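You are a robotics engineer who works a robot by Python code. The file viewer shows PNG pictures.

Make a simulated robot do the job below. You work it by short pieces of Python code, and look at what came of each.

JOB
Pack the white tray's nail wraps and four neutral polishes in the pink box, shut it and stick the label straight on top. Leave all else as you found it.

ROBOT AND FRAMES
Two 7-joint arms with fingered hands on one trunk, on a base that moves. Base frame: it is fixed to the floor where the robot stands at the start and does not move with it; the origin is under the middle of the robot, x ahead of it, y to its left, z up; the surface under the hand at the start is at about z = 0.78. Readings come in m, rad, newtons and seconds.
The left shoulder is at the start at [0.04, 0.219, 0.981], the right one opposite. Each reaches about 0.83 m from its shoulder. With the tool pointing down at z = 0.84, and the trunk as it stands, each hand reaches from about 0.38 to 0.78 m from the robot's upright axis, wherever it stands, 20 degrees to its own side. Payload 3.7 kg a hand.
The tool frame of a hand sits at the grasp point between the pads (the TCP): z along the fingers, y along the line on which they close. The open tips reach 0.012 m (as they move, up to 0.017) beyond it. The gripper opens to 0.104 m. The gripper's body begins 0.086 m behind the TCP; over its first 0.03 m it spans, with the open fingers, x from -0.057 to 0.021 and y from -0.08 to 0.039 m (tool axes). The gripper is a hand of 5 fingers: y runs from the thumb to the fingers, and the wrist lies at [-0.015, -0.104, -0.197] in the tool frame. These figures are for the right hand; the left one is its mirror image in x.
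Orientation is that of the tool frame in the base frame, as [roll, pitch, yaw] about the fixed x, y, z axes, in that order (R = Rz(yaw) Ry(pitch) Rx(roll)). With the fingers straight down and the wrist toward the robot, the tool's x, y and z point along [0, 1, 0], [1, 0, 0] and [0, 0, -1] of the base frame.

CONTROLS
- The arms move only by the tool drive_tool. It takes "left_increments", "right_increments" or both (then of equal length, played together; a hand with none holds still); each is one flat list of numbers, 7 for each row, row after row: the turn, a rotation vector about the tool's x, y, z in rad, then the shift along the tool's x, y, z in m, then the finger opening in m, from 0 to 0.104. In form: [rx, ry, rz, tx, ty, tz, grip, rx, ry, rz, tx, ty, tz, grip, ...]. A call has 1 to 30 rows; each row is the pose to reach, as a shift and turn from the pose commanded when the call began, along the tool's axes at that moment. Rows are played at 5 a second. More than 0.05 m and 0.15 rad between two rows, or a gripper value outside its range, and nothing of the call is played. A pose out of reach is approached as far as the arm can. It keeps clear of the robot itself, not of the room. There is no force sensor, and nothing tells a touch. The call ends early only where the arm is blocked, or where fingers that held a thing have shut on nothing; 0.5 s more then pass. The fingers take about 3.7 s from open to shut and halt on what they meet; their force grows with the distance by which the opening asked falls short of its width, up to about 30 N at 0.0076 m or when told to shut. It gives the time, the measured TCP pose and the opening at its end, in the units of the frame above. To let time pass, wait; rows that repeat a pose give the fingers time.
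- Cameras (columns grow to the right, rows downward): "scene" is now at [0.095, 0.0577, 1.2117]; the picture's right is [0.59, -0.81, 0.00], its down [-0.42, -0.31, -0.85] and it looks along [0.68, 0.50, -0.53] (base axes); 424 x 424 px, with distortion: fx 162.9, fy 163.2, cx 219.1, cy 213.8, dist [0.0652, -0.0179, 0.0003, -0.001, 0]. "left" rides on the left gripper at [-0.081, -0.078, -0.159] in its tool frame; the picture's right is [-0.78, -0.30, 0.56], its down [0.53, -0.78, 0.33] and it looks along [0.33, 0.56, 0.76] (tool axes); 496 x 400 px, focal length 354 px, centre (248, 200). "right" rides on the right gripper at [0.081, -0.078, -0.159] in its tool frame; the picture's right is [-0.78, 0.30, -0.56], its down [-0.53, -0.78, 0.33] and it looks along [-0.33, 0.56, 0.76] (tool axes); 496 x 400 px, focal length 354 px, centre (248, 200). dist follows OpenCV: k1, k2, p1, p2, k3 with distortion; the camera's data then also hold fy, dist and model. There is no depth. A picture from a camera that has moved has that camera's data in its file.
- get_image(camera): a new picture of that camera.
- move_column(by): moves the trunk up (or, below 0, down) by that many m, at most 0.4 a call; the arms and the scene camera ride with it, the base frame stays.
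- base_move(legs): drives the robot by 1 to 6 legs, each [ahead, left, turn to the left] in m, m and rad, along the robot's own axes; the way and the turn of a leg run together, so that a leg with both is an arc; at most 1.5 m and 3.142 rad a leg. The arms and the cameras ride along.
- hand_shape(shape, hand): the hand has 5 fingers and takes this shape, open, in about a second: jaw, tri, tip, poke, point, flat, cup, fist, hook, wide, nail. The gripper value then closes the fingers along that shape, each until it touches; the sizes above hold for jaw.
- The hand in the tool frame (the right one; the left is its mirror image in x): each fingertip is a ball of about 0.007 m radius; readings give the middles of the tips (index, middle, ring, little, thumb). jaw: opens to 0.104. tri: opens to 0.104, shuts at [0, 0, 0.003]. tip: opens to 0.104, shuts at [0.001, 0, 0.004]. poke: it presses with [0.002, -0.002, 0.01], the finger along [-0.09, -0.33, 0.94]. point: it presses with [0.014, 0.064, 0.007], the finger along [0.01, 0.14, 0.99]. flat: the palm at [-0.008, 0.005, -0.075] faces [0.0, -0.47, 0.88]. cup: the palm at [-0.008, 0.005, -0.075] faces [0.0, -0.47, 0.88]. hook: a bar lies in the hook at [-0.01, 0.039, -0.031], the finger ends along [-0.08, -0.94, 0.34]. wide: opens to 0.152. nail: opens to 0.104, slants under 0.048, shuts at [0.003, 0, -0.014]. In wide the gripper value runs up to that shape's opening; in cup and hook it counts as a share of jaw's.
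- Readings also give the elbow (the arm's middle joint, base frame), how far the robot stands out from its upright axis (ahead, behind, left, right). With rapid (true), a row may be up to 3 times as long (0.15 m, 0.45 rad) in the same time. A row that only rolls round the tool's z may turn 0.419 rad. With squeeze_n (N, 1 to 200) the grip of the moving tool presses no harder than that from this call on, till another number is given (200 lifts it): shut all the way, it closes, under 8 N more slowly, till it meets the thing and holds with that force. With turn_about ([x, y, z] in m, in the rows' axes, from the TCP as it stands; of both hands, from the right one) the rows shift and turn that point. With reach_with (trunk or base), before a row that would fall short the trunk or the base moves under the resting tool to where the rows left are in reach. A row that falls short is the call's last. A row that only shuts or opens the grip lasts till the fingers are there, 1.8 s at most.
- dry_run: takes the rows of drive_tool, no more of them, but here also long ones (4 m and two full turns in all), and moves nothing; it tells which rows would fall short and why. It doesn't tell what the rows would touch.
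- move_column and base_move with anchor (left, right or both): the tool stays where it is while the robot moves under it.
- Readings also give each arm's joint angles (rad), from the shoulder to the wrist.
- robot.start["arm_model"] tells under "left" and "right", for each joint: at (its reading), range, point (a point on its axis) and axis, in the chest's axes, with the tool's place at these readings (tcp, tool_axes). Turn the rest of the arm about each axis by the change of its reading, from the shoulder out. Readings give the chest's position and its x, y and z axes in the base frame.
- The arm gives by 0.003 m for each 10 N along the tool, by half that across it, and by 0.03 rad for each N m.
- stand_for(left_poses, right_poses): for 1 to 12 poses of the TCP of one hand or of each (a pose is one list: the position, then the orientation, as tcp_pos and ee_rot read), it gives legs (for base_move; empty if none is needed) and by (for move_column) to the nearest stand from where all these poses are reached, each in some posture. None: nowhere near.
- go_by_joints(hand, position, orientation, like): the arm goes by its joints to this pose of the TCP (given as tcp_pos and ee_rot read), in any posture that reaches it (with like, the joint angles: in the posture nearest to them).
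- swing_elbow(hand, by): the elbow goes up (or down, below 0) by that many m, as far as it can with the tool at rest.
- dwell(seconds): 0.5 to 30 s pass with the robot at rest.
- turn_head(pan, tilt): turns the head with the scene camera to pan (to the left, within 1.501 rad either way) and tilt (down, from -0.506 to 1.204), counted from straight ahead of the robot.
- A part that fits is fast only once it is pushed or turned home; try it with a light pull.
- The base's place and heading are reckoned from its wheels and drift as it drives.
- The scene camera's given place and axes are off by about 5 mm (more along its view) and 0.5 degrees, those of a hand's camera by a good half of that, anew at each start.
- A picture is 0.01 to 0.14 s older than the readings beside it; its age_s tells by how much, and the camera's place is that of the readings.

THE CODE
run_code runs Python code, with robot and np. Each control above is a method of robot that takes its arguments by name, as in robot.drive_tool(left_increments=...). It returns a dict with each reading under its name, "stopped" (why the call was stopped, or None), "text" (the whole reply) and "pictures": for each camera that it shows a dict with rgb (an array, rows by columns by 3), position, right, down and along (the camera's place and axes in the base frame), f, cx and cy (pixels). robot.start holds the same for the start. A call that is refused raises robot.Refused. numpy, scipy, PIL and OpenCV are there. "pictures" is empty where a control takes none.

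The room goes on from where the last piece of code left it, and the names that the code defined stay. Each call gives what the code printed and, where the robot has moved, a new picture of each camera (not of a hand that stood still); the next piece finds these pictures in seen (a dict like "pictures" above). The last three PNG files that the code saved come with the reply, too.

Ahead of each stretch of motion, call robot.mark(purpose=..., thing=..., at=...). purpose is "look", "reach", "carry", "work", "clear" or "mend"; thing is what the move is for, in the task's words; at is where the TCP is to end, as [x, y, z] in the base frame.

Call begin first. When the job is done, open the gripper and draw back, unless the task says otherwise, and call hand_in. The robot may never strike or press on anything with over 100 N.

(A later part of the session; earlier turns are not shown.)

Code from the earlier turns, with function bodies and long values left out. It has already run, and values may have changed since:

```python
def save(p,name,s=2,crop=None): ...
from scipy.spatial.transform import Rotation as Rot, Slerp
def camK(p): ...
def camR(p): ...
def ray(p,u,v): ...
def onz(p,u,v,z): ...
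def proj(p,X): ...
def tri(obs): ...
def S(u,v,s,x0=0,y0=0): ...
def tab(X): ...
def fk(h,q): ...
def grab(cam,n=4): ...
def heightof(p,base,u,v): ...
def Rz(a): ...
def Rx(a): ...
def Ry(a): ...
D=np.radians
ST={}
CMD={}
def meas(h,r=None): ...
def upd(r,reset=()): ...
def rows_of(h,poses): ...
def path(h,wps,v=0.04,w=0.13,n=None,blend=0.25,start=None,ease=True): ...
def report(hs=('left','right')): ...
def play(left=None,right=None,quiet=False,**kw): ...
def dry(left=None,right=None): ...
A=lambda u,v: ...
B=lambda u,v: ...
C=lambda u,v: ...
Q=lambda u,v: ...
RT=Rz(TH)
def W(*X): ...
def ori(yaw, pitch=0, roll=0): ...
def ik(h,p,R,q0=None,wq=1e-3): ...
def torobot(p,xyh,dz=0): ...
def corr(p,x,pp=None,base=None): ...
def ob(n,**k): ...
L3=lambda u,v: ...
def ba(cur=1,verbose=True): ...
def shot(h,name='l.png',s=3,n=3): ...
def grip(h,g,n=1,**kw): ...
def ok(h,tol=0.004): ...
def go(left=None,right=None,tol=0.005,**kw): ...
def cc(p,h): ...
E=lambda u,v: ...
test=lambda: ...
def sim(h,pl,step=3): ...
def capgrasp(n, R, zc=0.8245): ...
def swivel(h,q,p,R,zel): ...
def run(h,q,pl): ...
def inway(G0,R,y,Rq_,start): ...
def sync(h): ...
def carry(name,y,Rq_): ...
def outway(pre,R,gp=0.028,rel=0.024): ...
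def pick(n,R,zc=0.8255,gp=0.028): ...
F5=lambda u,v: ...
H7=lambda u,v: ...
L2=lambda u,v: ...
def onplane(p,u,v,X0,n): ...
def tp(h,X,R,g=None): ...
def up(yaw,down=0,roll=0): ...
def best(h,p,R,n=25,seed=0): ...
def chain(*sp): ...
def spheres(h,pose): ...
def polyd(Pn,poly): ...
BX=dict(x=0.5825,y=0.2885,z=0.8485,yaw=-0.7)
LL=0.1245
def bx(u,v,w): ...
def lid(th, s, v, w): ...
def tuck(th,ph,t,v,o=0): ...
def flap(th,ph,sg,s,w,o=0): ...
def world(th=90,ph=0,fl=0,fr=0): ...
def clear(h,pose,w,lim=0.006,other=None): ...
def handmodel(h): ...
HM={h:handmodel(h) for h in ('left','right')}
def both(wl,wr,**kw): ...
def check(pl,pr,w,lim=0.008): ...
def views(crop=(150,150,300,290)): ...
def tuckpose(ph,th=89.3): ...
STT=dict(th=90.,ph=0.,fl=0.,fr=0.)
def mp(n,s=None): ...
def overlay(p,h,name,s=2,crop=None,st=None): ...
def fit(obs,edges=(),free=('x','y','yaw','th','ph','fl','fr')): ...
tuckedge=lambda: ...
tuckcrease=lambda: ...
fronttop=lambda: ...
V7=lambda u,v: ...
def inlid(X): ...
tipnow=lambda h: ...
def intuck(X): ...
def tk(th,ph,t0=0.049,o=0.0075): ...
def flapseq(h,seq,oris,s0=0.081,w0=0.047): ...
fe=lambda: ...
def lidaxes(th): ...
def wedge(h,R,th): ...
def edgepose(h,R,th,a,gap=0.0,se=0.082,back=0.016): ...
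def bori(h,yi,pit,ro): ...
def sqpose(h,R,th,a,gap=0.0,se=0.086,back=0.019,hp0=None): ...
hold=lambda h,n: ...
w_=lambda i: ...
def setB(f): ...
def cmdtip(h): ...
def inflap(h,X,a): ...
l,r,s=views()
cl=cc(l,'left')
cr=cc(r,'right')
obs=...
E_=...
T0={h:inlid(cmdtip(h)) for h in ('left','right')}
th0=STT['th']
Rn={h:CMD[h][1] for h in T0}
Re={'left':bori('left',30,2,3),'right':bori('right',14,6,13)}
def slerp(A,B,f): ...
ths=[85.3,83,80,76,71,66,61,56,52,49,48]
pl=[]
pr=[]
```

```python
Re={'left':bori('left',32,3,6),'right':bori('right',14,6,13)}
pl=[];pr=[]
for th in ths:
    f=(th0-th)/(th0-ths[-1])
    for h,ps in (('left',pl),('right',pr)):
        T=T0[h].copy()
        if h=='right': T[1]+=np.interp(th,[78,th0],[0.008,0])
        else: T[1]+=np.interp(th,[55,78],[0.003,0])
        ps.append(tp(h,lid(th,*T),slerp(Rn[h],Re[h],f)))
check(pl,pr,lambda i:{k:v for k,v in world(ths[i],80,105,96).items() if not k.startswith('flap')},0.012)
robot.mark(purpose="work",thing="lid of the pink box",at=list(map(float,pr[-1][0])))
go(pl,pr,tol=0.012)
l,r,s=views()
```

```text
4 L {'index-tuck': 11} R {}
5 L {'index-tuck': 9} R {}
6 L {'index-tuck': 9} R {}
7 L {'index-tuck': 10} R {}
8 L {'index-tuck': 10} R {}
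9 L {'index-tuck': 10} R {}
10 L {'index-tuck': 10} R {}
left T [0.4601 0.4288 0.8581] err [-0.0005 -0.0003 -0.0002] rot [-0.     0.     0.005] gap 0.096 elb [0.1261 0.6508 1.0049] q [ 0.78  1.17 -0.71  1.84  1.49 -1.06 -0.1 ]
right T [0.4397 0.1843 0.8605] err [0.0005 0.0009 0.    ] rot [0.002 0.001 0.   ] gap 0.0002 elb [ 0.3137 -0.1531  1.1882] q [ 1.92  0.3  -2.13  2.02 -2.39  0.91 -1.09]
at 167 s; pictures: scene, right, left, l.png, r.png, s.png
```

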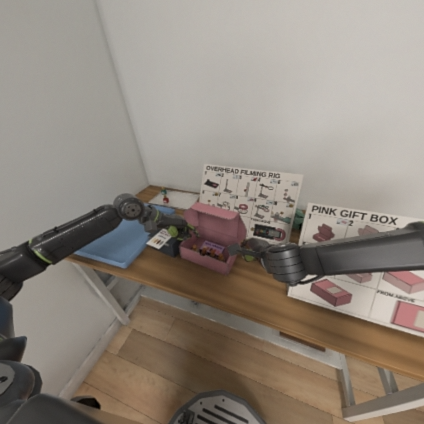

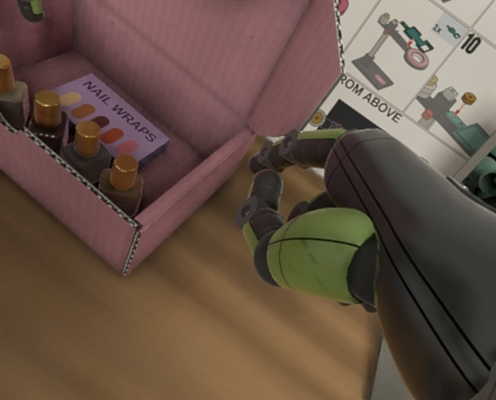

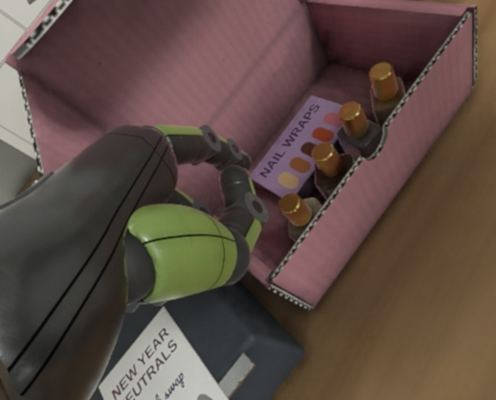

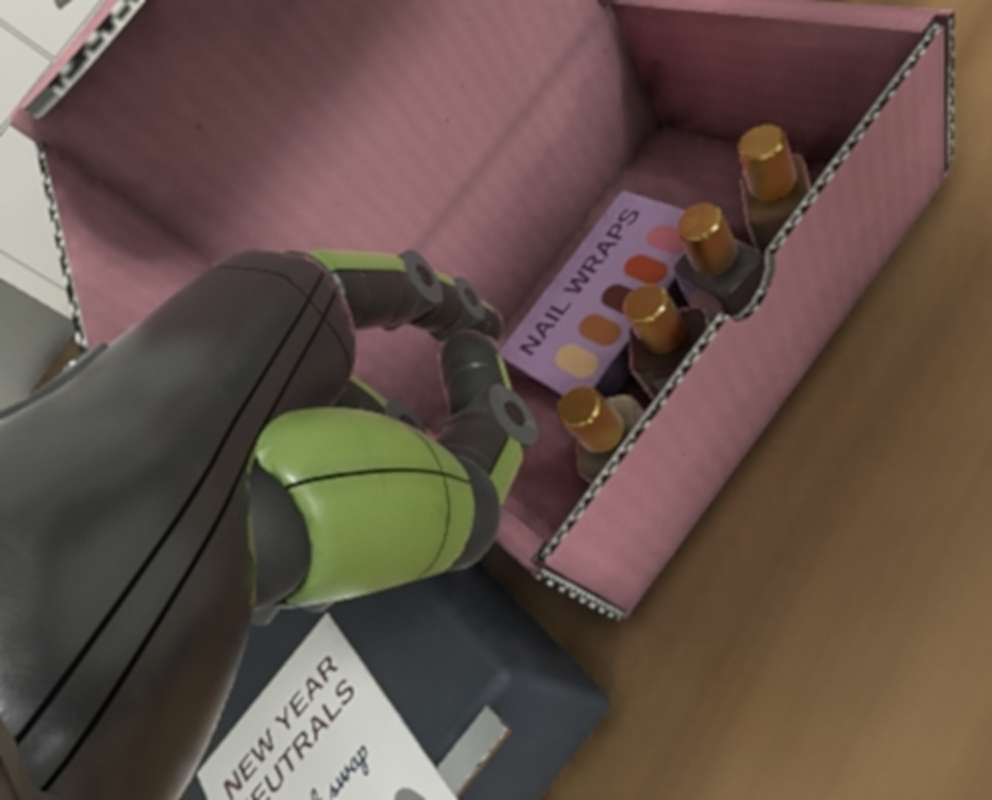

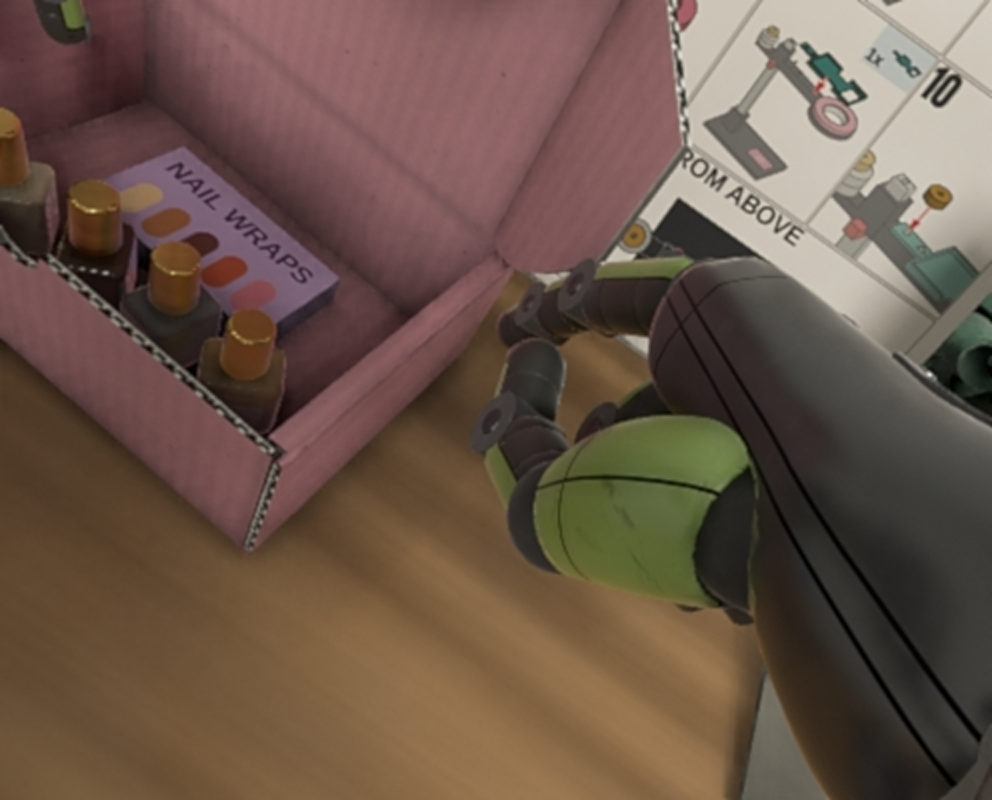

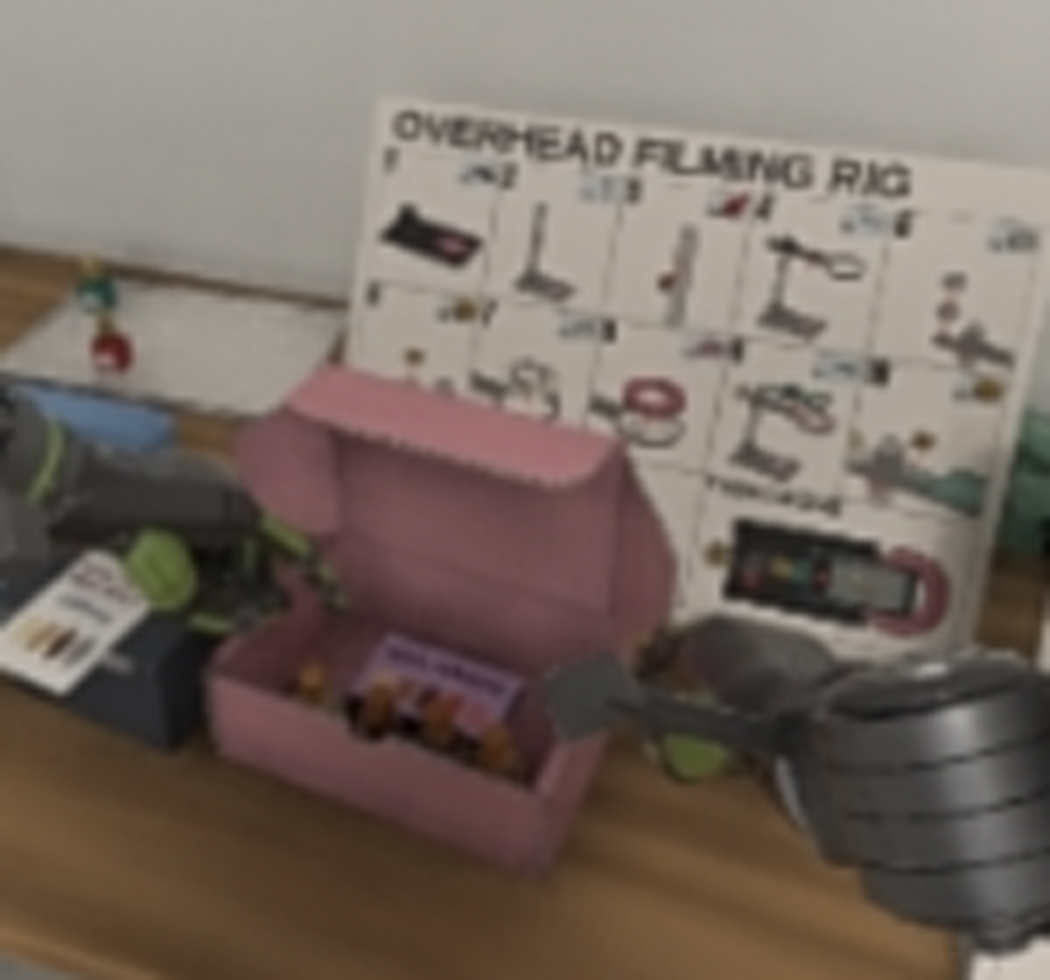

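```python
cl=cc(l,'left'); cr=cc(r,'right'); cs=cc(s,'scene')
STT.update(fl=45,fr=45,th=87); BX['y']+=0.03
obs=[(cl,'lidL',L2(8,118)),(cl,'FtL',L2(537,567)),(cl,'FbL',L2(624,618)),(cl,'notchL',L2(722,317)),(cl,'notchR',L2(768,252)),(cl,'FtR',L2(951,13)),(cl,'FbR',L2(951,168)),
     (cr,'flapR',L2(686,146)),(cr,'flapkR',L2(603,255)),(cr,'FtR',L2(279,458)),(cr,'FbR',L2(248,551)),(cr,'notchR',L2(50,262)),(cr,'BtR',L2(513,266)),
     (cs,'flapL',V7(238,433)),(cs,'lidR',V7(622,433)),(cs,'lidL',V7(335,365))]
fel=lambda:(flap(STT['th'],STT['fl'],1,0.117,0),flap(STT['th'],STT['fl'],1,0.0965,0.0575))
E_=[(cl,tuckedge,L2(130,4)),(cl,tuckedge,L2(80,60)),(cl,fel,L2(78,335)),(cl,fel,L2(50,190)),(cr,fe,L2(671,5))]
for h,c in (('left',cl),('right',cr)):
    fit([o for o in obs if o[0] is c],[e for e in E_ if e[0] is c],free=('x','y','z','yaw','th','f'+h[0])+(('ph',) if h=='left' else ()))
BX['z']=0.8485; fit(obs,E_)
overlay(r,'right','r.png'); overlay(l,'left','l.png'); overlay(s,'scene','s.png',7,(150,150,300,290))
for h in ('left','right'): print(inlid(tipnow(h)), ST[h+'_fingertips'][0], clear(h,meas(h),world(**STT),0.015))
```

```text
{'x': 0.5672, 'y': 0.3213, 'z': 0.8458, 'yaw': -7.4449, 'th': 89.843, 'fl': 56.4305, 'ph': 80.5976} res [ 0.5 -0.3 -0.5  2.4 -0.6 -0.5  0.5 -1.7  1.4 -1.3  0.2  0.3 -1.6  2.1 -0.3  0.3  0.1 -0.6]
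{'x': 0.5699, 'y': 0.3252, 'z': 0.8448, 'yaw': -7.9654, 'th': 92.445, 'fr': 43.8888} res [ 1.3 -0.9 -1.5  2.3  0.3  3.4 -0.5 -0.8  1.  -0.9 -1.3 -1.3 -0.2]
{'x': 0.5661, 'y': 0.3237, 'yaw': -7.2693, 'th': 90.6293, 'ph': 83.8901, 'fl': 62.1974, 'fr': 46.3756} res [-7.8 -0.6 -2.8  5.9 -1.8  2.6 -0.6 -0.6  0.7 -0.8  0.3 -0.9 -1.6  2.   0.8  0.2 -2.3  4.1  3.1  7.2  1.4  3.  -0.7  1.2  1.1 -1.6  0.1  0.5  1.   0.2 -1.3
 -1.  -0.3  0.3  0.4 -4.5  1.4]
[0.0133 0.05   0.0703] [-0.0129, 0.0621, 0.0001] {'curl-flapL': 14}
[ 0.0213 -0.123   0.053 ] [0.0141, 0.0625, -0.0002] {'tip-flapR': 14, 'index-flapR': 12}
at 167 s; pictures: r.png, l.png, s.png
```

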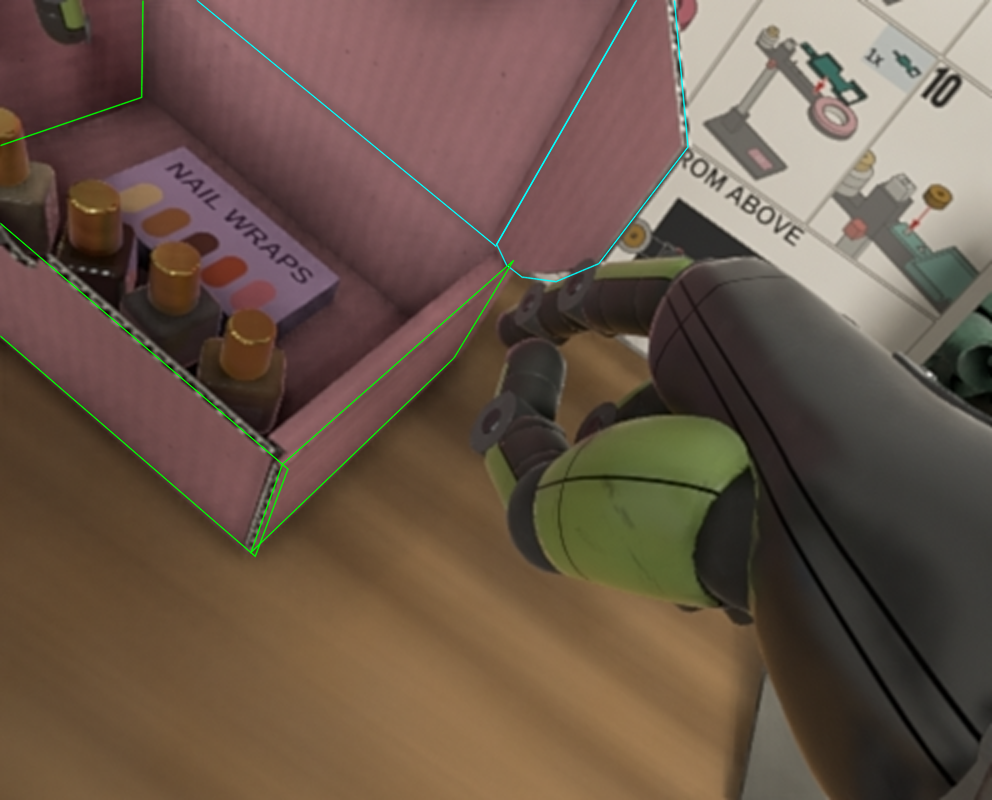

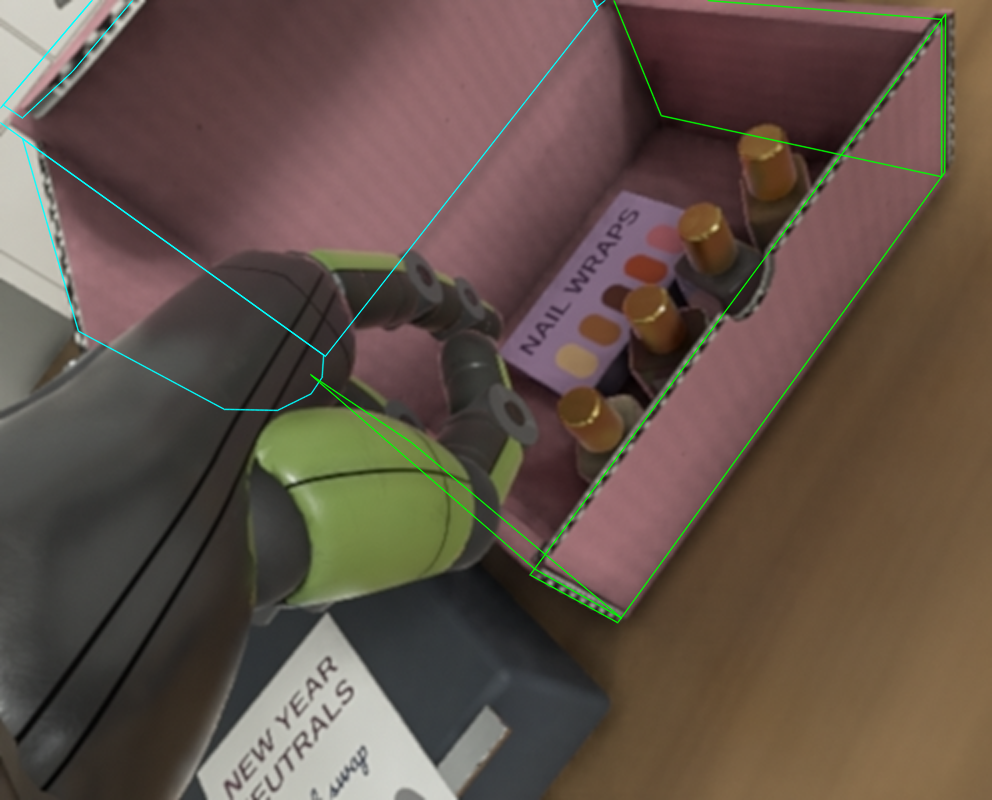

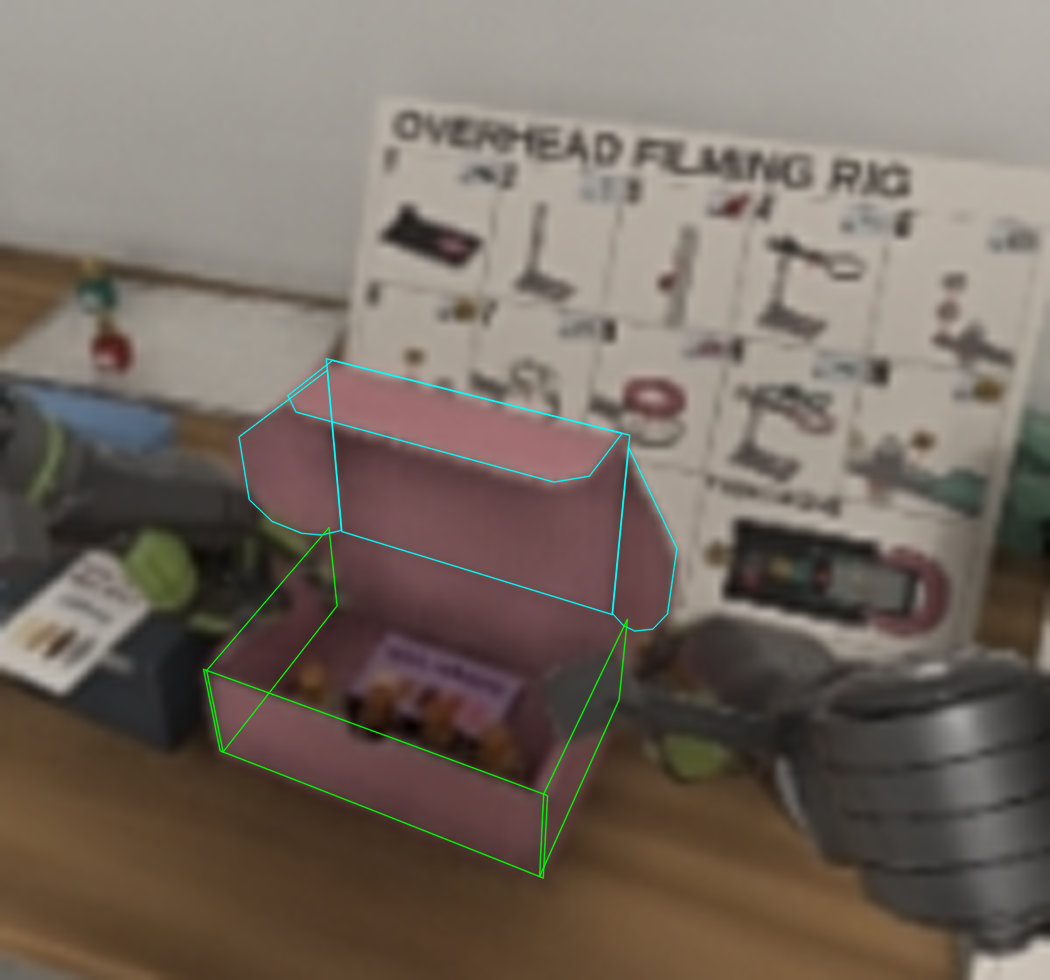

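```python
STT.update(fl=57.5,fr=45,ph=80,th=90.5)
RL1=bori('left',32,2,12); RR1=bori('right',22,3,15); R1={'left':RL1,'right':RR1}
print(wedge('left',RL1,90),wedge('right',RR1,90))
TH0=90.5; S0=0.092; WF={'left':0.027,'right':0.033}; OF={'left':0.0065,'right':0.009}
wl=[tp('left',lid(TH0,0.030,0.085,0.082),slerp(CMD['left'][1],RL1,0.3)),tp('left',lid(TH0,0.075,0.136,0.066),RL1),tp('left',flap(TH0,57.5,1,S0,0.034,0.018),RL1)]
wr=[tp('right',lid(TH0,0.035,-0.140,0.056),slerp(CMD['right'][1],RR1,0.3)),tp('right',lid(TH0,0.080,-0.148,0.036),RR1),tp('right',flap(TH0,45,-1,S0,0.040,0.017),RR1)]
pl=path('left',wl,n=8); pr=path('right',wr,n=8); AL=[57.5]*8; AR=[45]*8
for f,g in [(0,0.004),(0.1,0),(0.27,0),(0.46,0),(0.65,0),(0.82,0),(0.94,0),(1,0)]:
    for h,ps,sg,a0,A in (('left',pl,1,57.5,AL),('right',pr,-1,45,AR)):
        a=a0+(96-a0)*f; A.append(a)
        ps.append(tp(h,flap(TH0-1.5*f,a,sg,S0,WF[h]+0.008*D(96-a),OF[h]+g),R1[h]))
check(pl,pr,lambda i:world(TH0,80,AL[i],AR[i]),0.010)
dry(pl,pr); sim('left',pl,5); sim('right',pr,5)
```

```text
(array([-0.9208, -0.3636, -0.1409]), np.float64(0.38993710618194655), np.float64(68.8194116706781)) (array([-0.9018,  0.3842, -0.198 ]), np.float64(0.43222562813704124), np.float64(62.74325642009092))
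3 L {} R {'tip-flapR': 9}
4 L {} R {'tip-flapR': 9}
5 L {'tip-flapL': 3, 'index-flapL': 6} R {'tip-flapR': 8, 'index-flapR': 10}
6 L {'tip-flapL': 7, 'index-flapL': 9} R {'tip-flapR': 9, 'index-flapR': 9}
7 L {'tip-flapL': 10} R {'tip-flapR': 9, 'index-flapR': 9}
8 L {'tip-flapL': 2, 'index-flapL': 4} R {'tip-flapR': 5, 'index-flapR': 5}
9 L {'tip-flapL': -2, 'index-flapL': 0} R {'tip-flapR': 0, 'index-flapR': 2}
10 L {'tip-flapL': -2, 'index-flapL': 0} R {'tip-flapR': 0, 'index-flapR': 2}
11 L {'tip-flapL': -2, 'index-flapL': 1} R {'tip-flapR': 0, 'index-flapR': 3}
12 L {'tip-flapL': -2, 'index-flapL': 1} R {'tip-flapR': 0, 'index-flapR': 3}
13 L {'tip-flapL': -2, 'index-flapL': 1} R {'tip-flapR': 1, 'index-flapR': 4}
14 L {'tip-flapL': -1, 'index-flapL': 2} R {'tip-flapR': 1, 'index-flapR': 4}
15 L {'tip-flapL': -1, 'index-flapL': 2} R {'tip-flapR': 1, 'index-flapR': 5}
every row is in reach
left fingertips at the last pose, as now bent (base frame): [[0.439, 0.533, 0.94], [0.391, 0.595, 0.989], [0.395, 0.609, 0.99], [0.401, 0.622, 0.993], [0.411, 0.547, 0.966]]
right fingertips at the last pose, as now bent (base frame): [[0.451, 0.345, 0.94], [0.406, 0.278, 0.985], [0.411, 0.263, 0.987], [0.416, 0.251, 0.987], [0.424, 0.326, 0.965]]
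[0.459 0.438 0.862] [ 0.77  1.19 -0.7   1.82  1.54 -1.06 -0.15] 0.0 elb [0.124 0.654 1.007] wr [0.389 0.535 1.051] cam [0.352 0.438 1.025]
[0.497 0.509 0.926] [ 1.02  1.07 -0.66  1.37  1.73 -1.41 -0.45] 0.0 elb [0.168 0.637 1.02 ] wr [0.447 0.622 1.112] cam [0.403 0.526 1.096]
[0.513 0.483 0.935] [ 1.08  1.01 -0.69  1.36  1.68 -1.42 -0.39] 0.0 elb [0.189 0.625 1.019] wr [0.462 0.596 1.121] cam [0.419 0.5   1.105]
[0.508 0.469 0.935] [ 1.07  1.01 -0.69  1.42  1.67 -1.4  -0.34] 0.0 elb [0.186 0.626 1.018] wr [0.457 0.583 1.121] cam [0.414 0.487 1.104]
[0.438 0.179 0.864] [ 1.94  0.31 -2.13  2.03 -2.37  0.9  -1.11] 0.0 elb [ 0.311 -0.154  1.19 ] wr [0.327 0.098 1.042] cam [0.337 0.204 1.029]
[0.463 0.159 0.926] [ 2.11  0.4  -2.15  1.95 -2.    0.68 -1.47] 0.0 elb [ 0.282 -0.184  1.234] wr [0.369 0.066 1.107] cam [0.369 0.172 1.096]
[0.466 0.183 0.934] [ 2.11  0.33 -2.12  1.89 -1.96  0.69 -1.47] 0.0 elb [ 0.288 -0.162  1.238] wr [0.372 0.091 1.115] cam [0.372 0.197 1.104]
[0.461 0.206 0.933] [ 2.1   0.27 -2.1   1.87 -1.96  0.71 -1.43] 0.0 elb [ 0.293 -0.142  1.238] wr [0.367 0.114 1.114] cam [0.367 0.22  1.103]
at 167 s; pictures: scene
```

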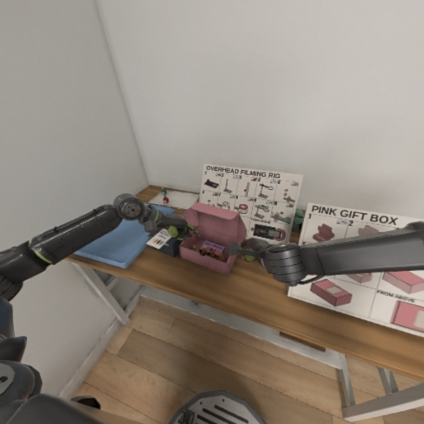

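```python
wl[1]=tp('left',lid(TH0,0.070,0.146,0.072),RL1)
pl[:8]=path('left',wl,n=8)
check(pl[:8],pr[:8],lambda i:world(TH0,80,AL[i],AR[i]),0.008)
robot.mark(purpose="mend",thing="dust flaps of the pink box",at=list(map(float,pr[-1][0])))
go(pl,pr,tol=0.012)
l,r,s=views()
```

```text
5 L {'tip-flapL': 7} R {}
left T [0.5073 0.47   0.9342] err [-0.0007  0.0006 -0.0007] rot [-0.001 -0.001 -0.001] gap 0.096 elb [0.1834 0.624  1.0163] q [ 1.06  1.01 -0.66  1.43  1.66 -1.41 -0.33]
right T [0.4608 0.2055 0.9338] err [-0.0003 -0.0007  0.0009] rot [-0.    -0.001 -0.003] gap 0.0959 elb [ 0.2903 -0.1423  1.2403] q [ 2.11  0.27 -2.11  1.88 -1.96  0.71 -1.42]
at 171 s; pictures: scene, right, left, l.png, r.png, s.png
```

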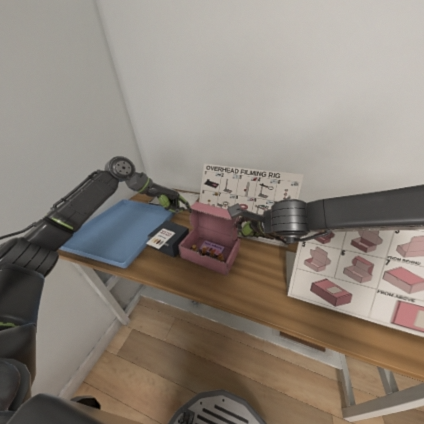

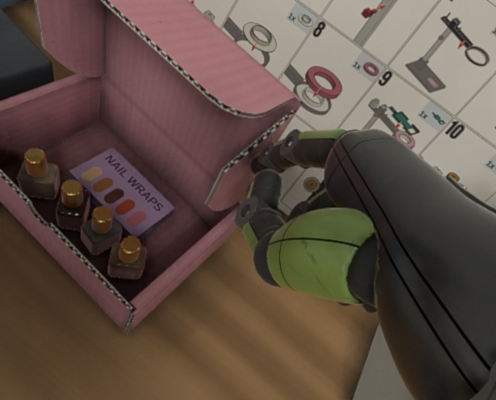

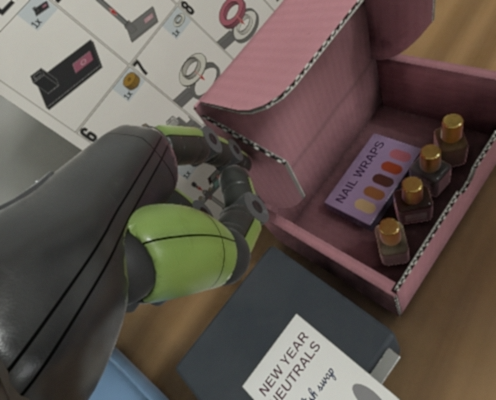

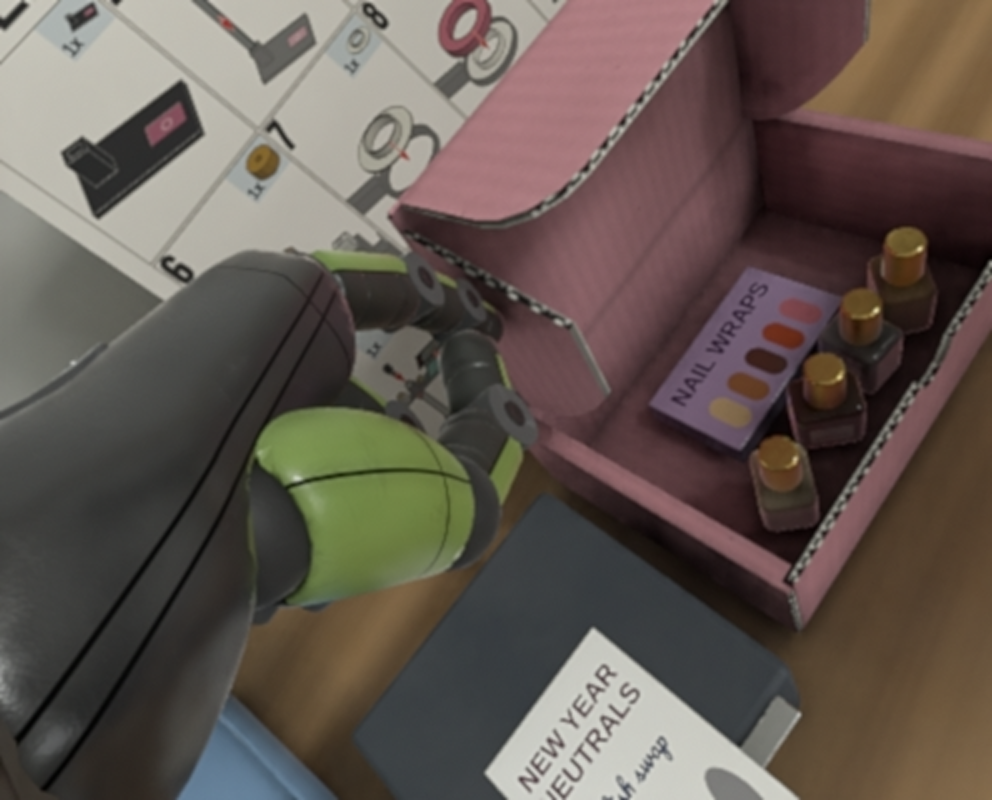

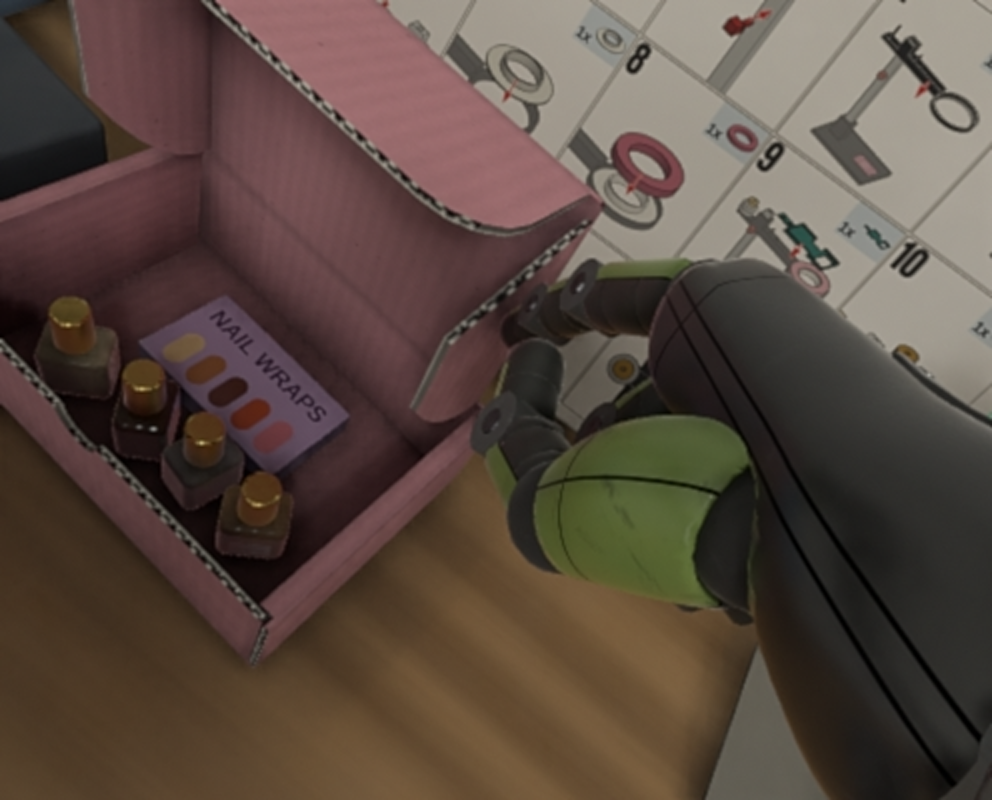

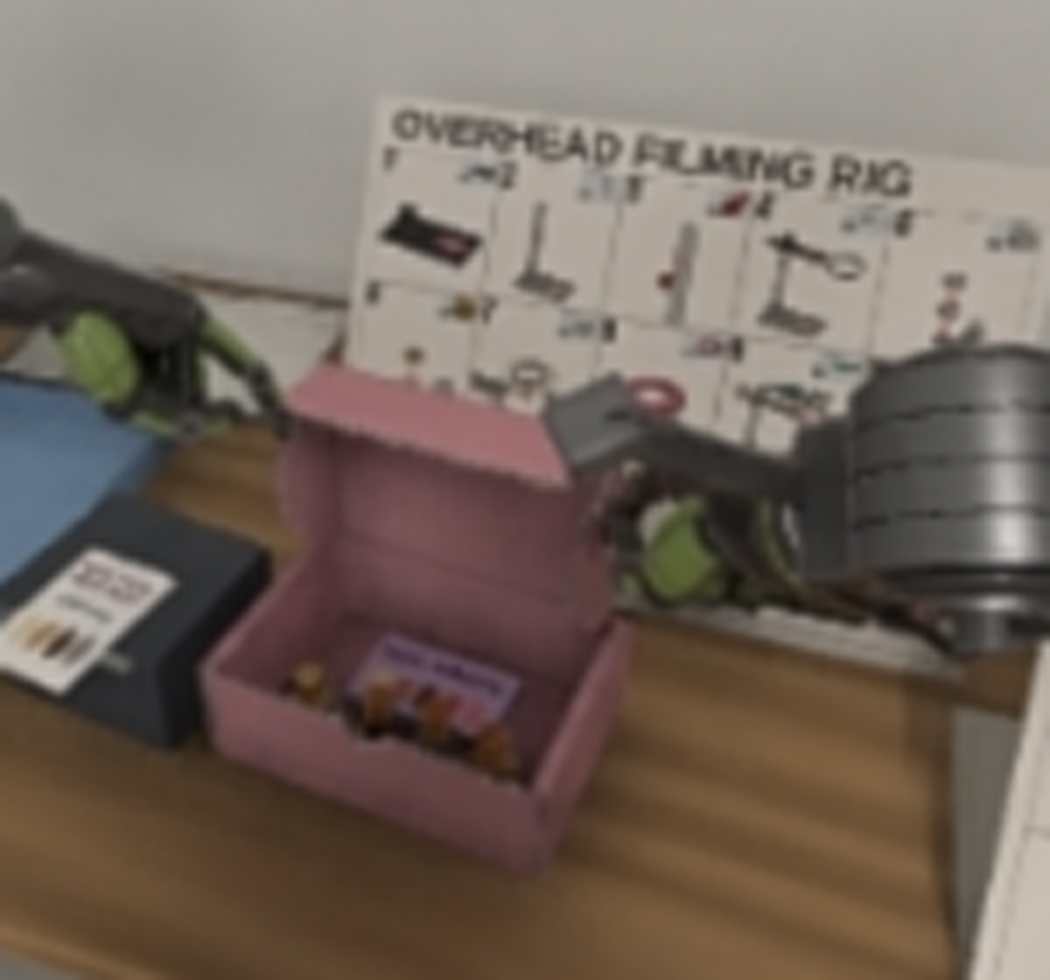

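```python
cl=cc(l,'left'); cr=cc(r,'right'); cs=cc(s,'scene')
STT.update(fl=95,fr=95)
obs=[(cl,'lidL',L2(391,211)),(cl,'flapL',L2(572,322)),(cl,'flapkL',L2(608,390)),(cl,'FtL',L2(788,590)),(cl,'FbL',L2(798,630)),(cl,'notchL',L2(913,385)),(cl,'flapkR',L2(868,37)),
     (cr,'lidR',L2(602,206)),(cr,'flapR',L2(445,337)),(cr,'flapkR',L2(413,408)),(cr,'FtR',L2(269,622)),(cr,'FbR',L2(253,665)),(cr,'flapkL',L2(85,92)),(cr,'notchR',L2(102,447))]
E_=[(cr,tuckedge,L2(212,4)),(cr,tuckedge,L2(390,167)),(cl,tuckedge,L2(720,4)),(cl,tuckedge,L2(600,155))]
def fit3(obs,E_,extra=('ph',)):
    for h,c in (('left',cl),('right',cr)):
        fit([o for o in obs if o[0] is c],[e for e in E_ if e[0] is c],free=('x','y','z','yaw','th')+tuple(extra))
        print('   ',h,inlid(tipnow(h)))
    BX['z']=0.8485; fit(obs,E_,free=('x','y','yaw','th')+tuple(extra))
    for h in ('left','right'): print(inlid(tipnow(h)), ST[h+'_fingertips'][0], clear(h,meas(h),world(**STT),0.012))
fit3(obs,E_,('ph','fl','fr'))
```

```text
{'x': 0.5675, 'y': 0.3201, 'z': 0.8455, 'yaw': -7.7515, 'th': 88.6321, 'ph': 80.0559, 'fl': 95.2021, 'fr': 88.2986} res [-0.4  1.7  0.  -0.5 -0.5  0.3 -0.6 -0.2 -0.2 -0.6  1.7 -0.8  0.5  0.3  0.1 -0.1]
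    left [0.0947 0.0964 0.0323]
{'x': 0.5691, 'y': 0.3265, 'z': 0.8474, 'yaw': -7.7252, 'th': 88.2591, 'ph': 79.0392, 'fl': 88.7845, 'fr': 95.0019} res [-0.3  0.3  0.5  0.3 -0.2 -0.7  0.4  1.7 -0.2 -0.8 -0.1  0.1 -0.2 -0.8  0.1 -0.1]
    right [ 0.0945 -0.0995  0.0363]
{'x': 0.567, 'y': 0.3248, 'yaw': -7.3376, 'th': 88.2347, 'ph': 79.26, 'fl': 97.4869, 'fr': 96.2785} res [-5.1  5.1 -0.4  0.8 -1.   1.8 -1.1  4.8 -0.5  3.8  1.3  1.9 -6.9  8.6  1.9  2.   1.1  1.6  0.2  0.6  2.1  5.6  1.2  2.5  7.1  9.1  0.   2.7  1.4  1.  -1.2
 -1.2]
[0.0919 0.092  0.0299] [-0.0141, 0.0618, 0.0] {'tip-flapL': -2, 'index-flapL': 2}
[ 0.0934 -0.0973  0.0351] [0.0132, 0.0616, -0.0003] {'tip-flapR': 3, 'index-flapR': 7}
at 171 s; pictures: none, as the robot has not moved
```

```python
T0={h:inlid(cmdtip(h)) for h in ('left','right')}; th0=STT['th']; print(T0)
ths=[87,84.5,81,76,71,66,61,57,55]
pl=[];pr=[]
for th in ths:
    for h,ps,sg in (('left',pl,1),('right',pr,-1)):
        T=T0[h].copy(); T[1]-=sg*np.interp(th,[82,th0],[0.0008,0])
        ps.append(tp(h,lid(th,*T),R1[h]))
check(pl,pr,lambda i:{k:v for k,v in world(ths[i],80,96,96).items() if not k.startswith('flap')},0.012)
robot.mark(purpose="work",thing="lid of the pink box",at=list(map(float,pr[-1][0])))
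go(pl,pr,tol=0.012)
l,r,s=views()
```

```text
{'left': array([0.0924, 0.0905, 0.0271]), 'right': array([ 0.0925, -0.0947,  0.0331])}
0 L {'index-tuck': 12} R {}
1 L {'index-tuck': 11} R {}
2 L {'index-tuck': 11} R {}
3 L {'index-tuck': 11} R {}
4 L {'index-tuck': 11} R {}
5 L {'index-tuck': 11} R {}
6 L {'index-tuck': 11} R {}
7 L {'index-lid': 12, 'index-tuck': 11} R {}
8 L {'index-lid': 11, 'index-tuck': 11} R {}
left T [0.4634 0.4743 0.9038] err [ 0.0003 -0.      0.0003] rot [-0.001  0.    -0.005] gap 0.0 elb [0.1352 0.653  1.0175] q [ 0.88  1.17 -0.65  1.62  1.75 -1.27 -0.33]
right T [0.4169 0.2129 0.8996] err [-0.0004  0.0003  0.0013] rot [-0.004 -0.002 -0.003] gap 0.0001 elb [ 0.2984 -0.1381  1.2253] q [ 2.06  0.25 -2.1   2.02 -2.17  0.8  -1.18]
at 173 s; pictures: scene, right, left, l.png, r.png, s.png
```

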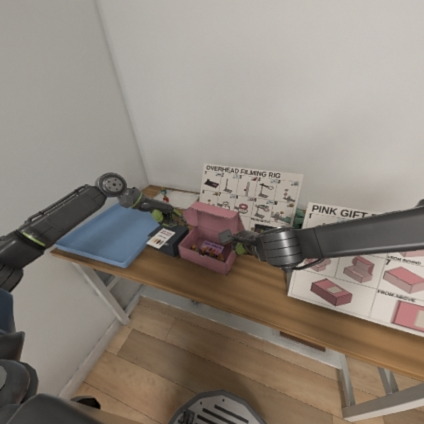

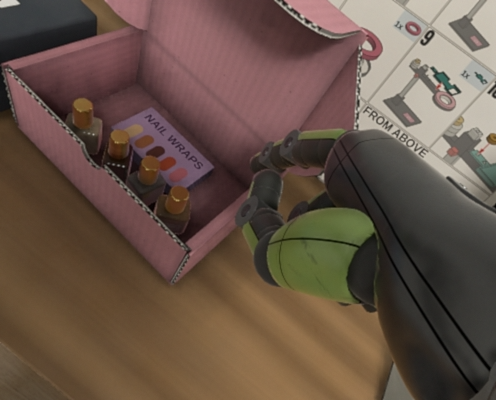

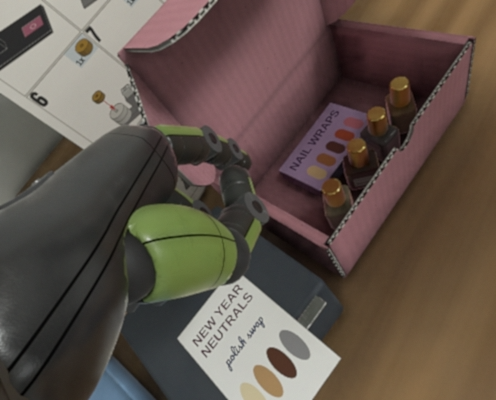

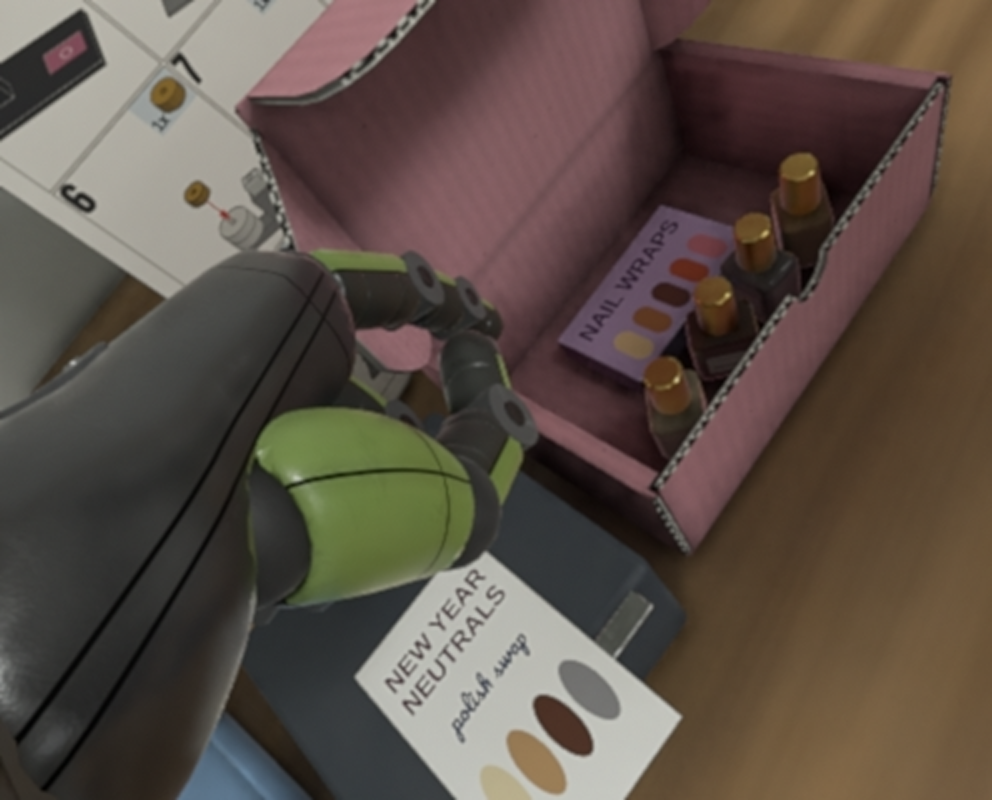

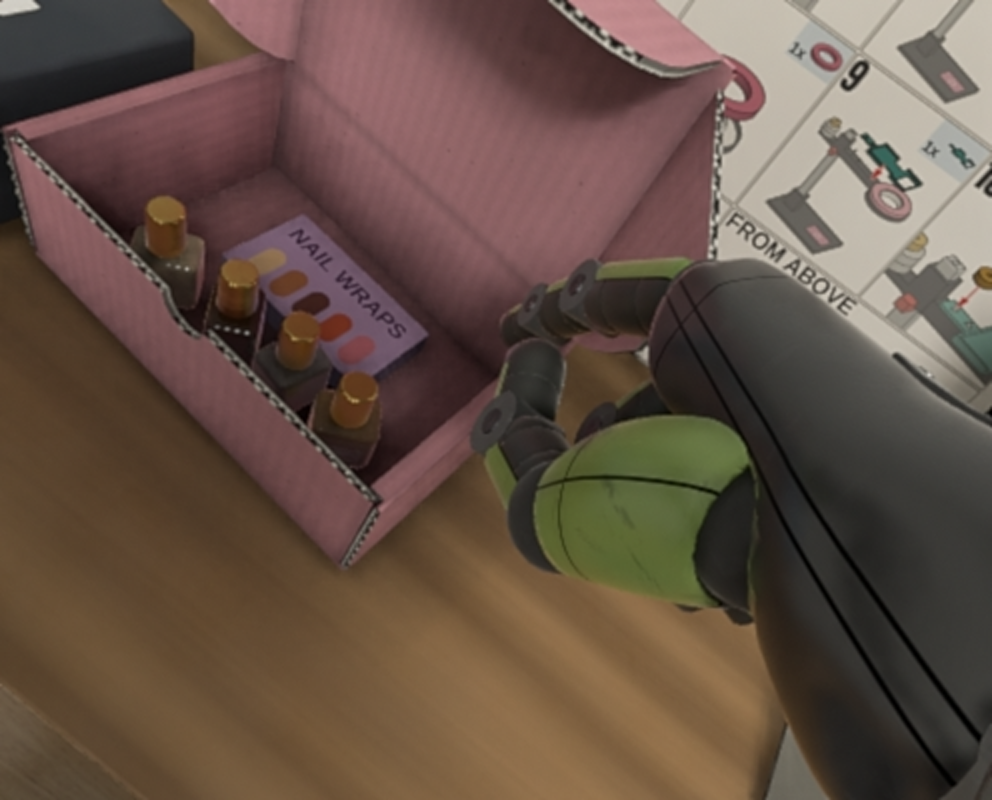

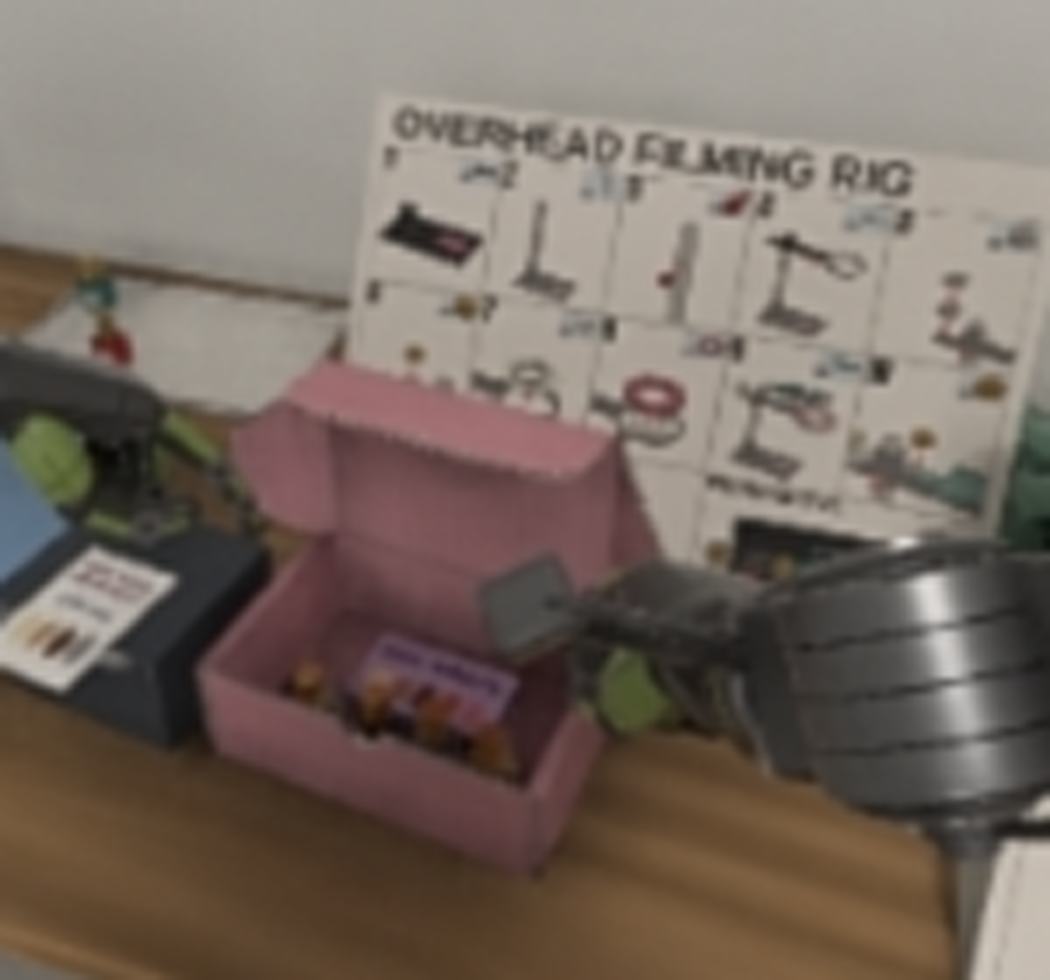

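```python
cl=cc(l,'left'); cr=cc(r,'right'); cs=cc(s,'scene'); LBL1=(l,cl)
STT.update(fl=57,fr=47,th=90)
obs=[(cl,'lidL',L2(236,107)),(cl,'FtL',L2(653,492)),(cl,'FbL',L2(689,554)),(cl,'notchL',L2(792,296)),(cl,'notchR',L2(824,249)),(cl,'FtR',L2(948,76)),(cl,'FbR',L2(935,195)),(cl,'BtR',L2(678,40)),
     (cr,'lidR',L2(734,72)),(cr,'FtR',L2(380,506)),(cr,'FbR',L2(343,569)),(cr,'notchR',L2(197,332)),(cr,'notchL',L2(165,293)),(cr,'FtL',L2(6,128)),(cr,'FbL',L2(33,248))]
E_=[(cr,tuckedge,L2(560,3)),(cr,tuckedge,L2(600,38)),(cl,tuckedge,L2(425,4)),(cl,fel,L2(287,243)),(cl,fel,L2(265,165)),(cr,fe,L2(714,250)),(cr,fe,L2(719,130))]
fit3(obs,E_,('ph','fl','fr'))
HMP={h:dict(HM[h]) for h in HM}
def cap(a,b,n): return np.linspace(a,b,n)
def jawmodel(h,g):
    y=g/2+0.007; m={}
    for k,(xm,xt,zt,dy,zm) in {'index':(0.010,0.006,0.0035,0,-0.084),'mid':(-0.010,-0.011,0.004,0,-0.083),'ring':(-0.028,-0.028,0,0.001,-0.085),'little':(-0.046,-0.043,-0.016,0,-0.09)}.items():
        M=np.array([xm,0.026,zm,0.012]); T=np.array([xt,y+dy,zt,0.007]); P=0.5*(M+T); P[1]+=0.003+0.006*(1-g/0.104); P[3]=0.008
        m[k]=np.r_[cap(M,P,7),cap(P,T,12)]
    B=np.array([0.003,-0.035,-0.09,0.018]); T=np.array([0,-g/2-0.008,0.0025,0.008]); P=0.5*(B+T); P[1]-=0.004; P[3]=0.014; Q=0.5*(P+T); Q[3]=0.009; Q[1]-=0.001
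    m['ttip']=T[None]; m['thumb']=np.r_[cap(B,P,6),cap(P,Q,4),cap(Q,T,4)[:-1]]
    m['palm']=HMP['right']['palm']; m['cam']=HMP['right']['cam']
    return {k:v*([-1,1,1,1] if h=='left' else 1) for k,v in m.items()}
THB=lambda g:np.array([0,-g/2-0.008,0.0025])
def thp(X,R,g): return (W(X)-R@THB(g),R,g)
out=[]
for g in (0.05,0.06,0.07):
  HM['left']=jawmodel('left',g)
  for yi in (20,30,40):
    for pit in (35,45,55):
      for ro in (-15,0,15):
        R=bori('left',yi,pit,ro); A=lidaxes(90)@RT.T@R
        ix=HM['left']['index']; tipv=A@(ix[-1,:3]-THB(g)); d=A@(ix[-1,:3]-ix[7,:3]); d/=np.linalg.norm(d)
        slope=np.degrees(np.arctan2(-d[0],-d[2]))
        # thumb at w=0.036: where does the edge cross the index
        wc=-0.0085*np.sin(D(slope)); lam=(wc-(0.036+tipv[2]))/d[2]; C=tipv+lam*d
        sT=LL+0.0085*np.cos(D(slope))-C[0]
        if 0.012<-lam<0.03 and slope<45 and 0.09+C[1]<0.074:
            P=thp(lid(90,sT,0.09,0.036),R,g); q,e,pts=ik('left',P[0],P[1])
            print(g,yi,pit,ro,'slope %.0f d %.3f sT %.3f vC %.3f'%(slope,-lam,sT,0.09+C[1]),{k:v for k,v in clear('left',P,world(90,80,100,100),0.006).items() if k not in('index-lid','index-tuck','ttip-flapL')},q.round(2),round(e,3))
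HM['left']=HMP['left']
```

```text
{'x': 0.5672, 'y': 0.3206, 'z': 0.8433, 'yaw': -8.3796, 'th': 91.8412, 'ph': 82.3716, 'fl': 54.5812, 'fr': 47.0} res [ 0.3 -0.6  0.2  1.1 -0.1 -1.7 -0.1 -0.3  1.  -0.7  1.7  1.1 -1.4  2.7 -4.6 -0.6 -0.   0.1 -0.2]
    left [0.063  0.0922 0.0805]
{'x': 0.5675, 'y': 0.3267, 'z': 0.848, 'yaw': -7.8416, 'th': 90.5975, 'ph': 80.2818, 'fl': 54.5812, 'fr': 49.4728} res [ 0.3  0.4 -0.4  1.2 -0.5 -0.9  5.  -0.8 -0.7 -3.1 -1.6  0.7  0.6  1.4  0.1 -0.1  0.  -0.1]
    right [ 0.0576 -0.0982  0.0824]
{'x': 0.5662, 'y': 0.325, 'yaw': -7.949, 'th': 88.3109, 'ph': 76.1728, 'fl': 56.475, 'fr': 47.5973} res [-2.4  0.3 -1.4  3.9 -1.   1.2 -0.8 -0.4  0.5 -1.4  1.6 -1.5 -1.7  1.6 -7.4 -2.2 -0.9  4.4  0.2  3.9 -0.1  1.4  5.3  1.2 -0.4 -1.3 -1.4  2.   0.8  2.7  1.1
  1.  -4.6  0.4 -1.7  0.1 -0.8]
[0.0625 0.0886 0.0744] [-0.0144, 0.0632, 0.0002] {}
[ 0.0603 -0.0965  0.0788] [0.0132, 0.0616, -0.0003] {}
0.07 20 45 -15 slope 39 d 0.019 sT 0.061 vC 0.063 {'mid-lid': 4, 'mid-tuck': 4, 'thumb-flapL': -1} [ 0.34  0.62 -0.08  1.98  0.64 -0.72 -0.08] 0.0
0.07 20 45 0 slope 42 d 0.018 sT 0.059 vC 0.068 {'mid-lid': 4, 'mid-tuck': 4, 'thumb-flapL': 1} [ 0.44  0.92 -0.3   1.82  1.22 -0.48 -0.18] 0.0
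0.07 30 45 -15 slope 39 d 0.012 sT 0.065 vC 0.055 {'mid-lid': 6, 'mid-tuck': 6, 'thumb-flapL': 0} [ 0.4   0.85 -0.22  1.89  1.04 -0.54 -0.24] 0.0
at 173 s; pictures: none, as the robot has not moved
```

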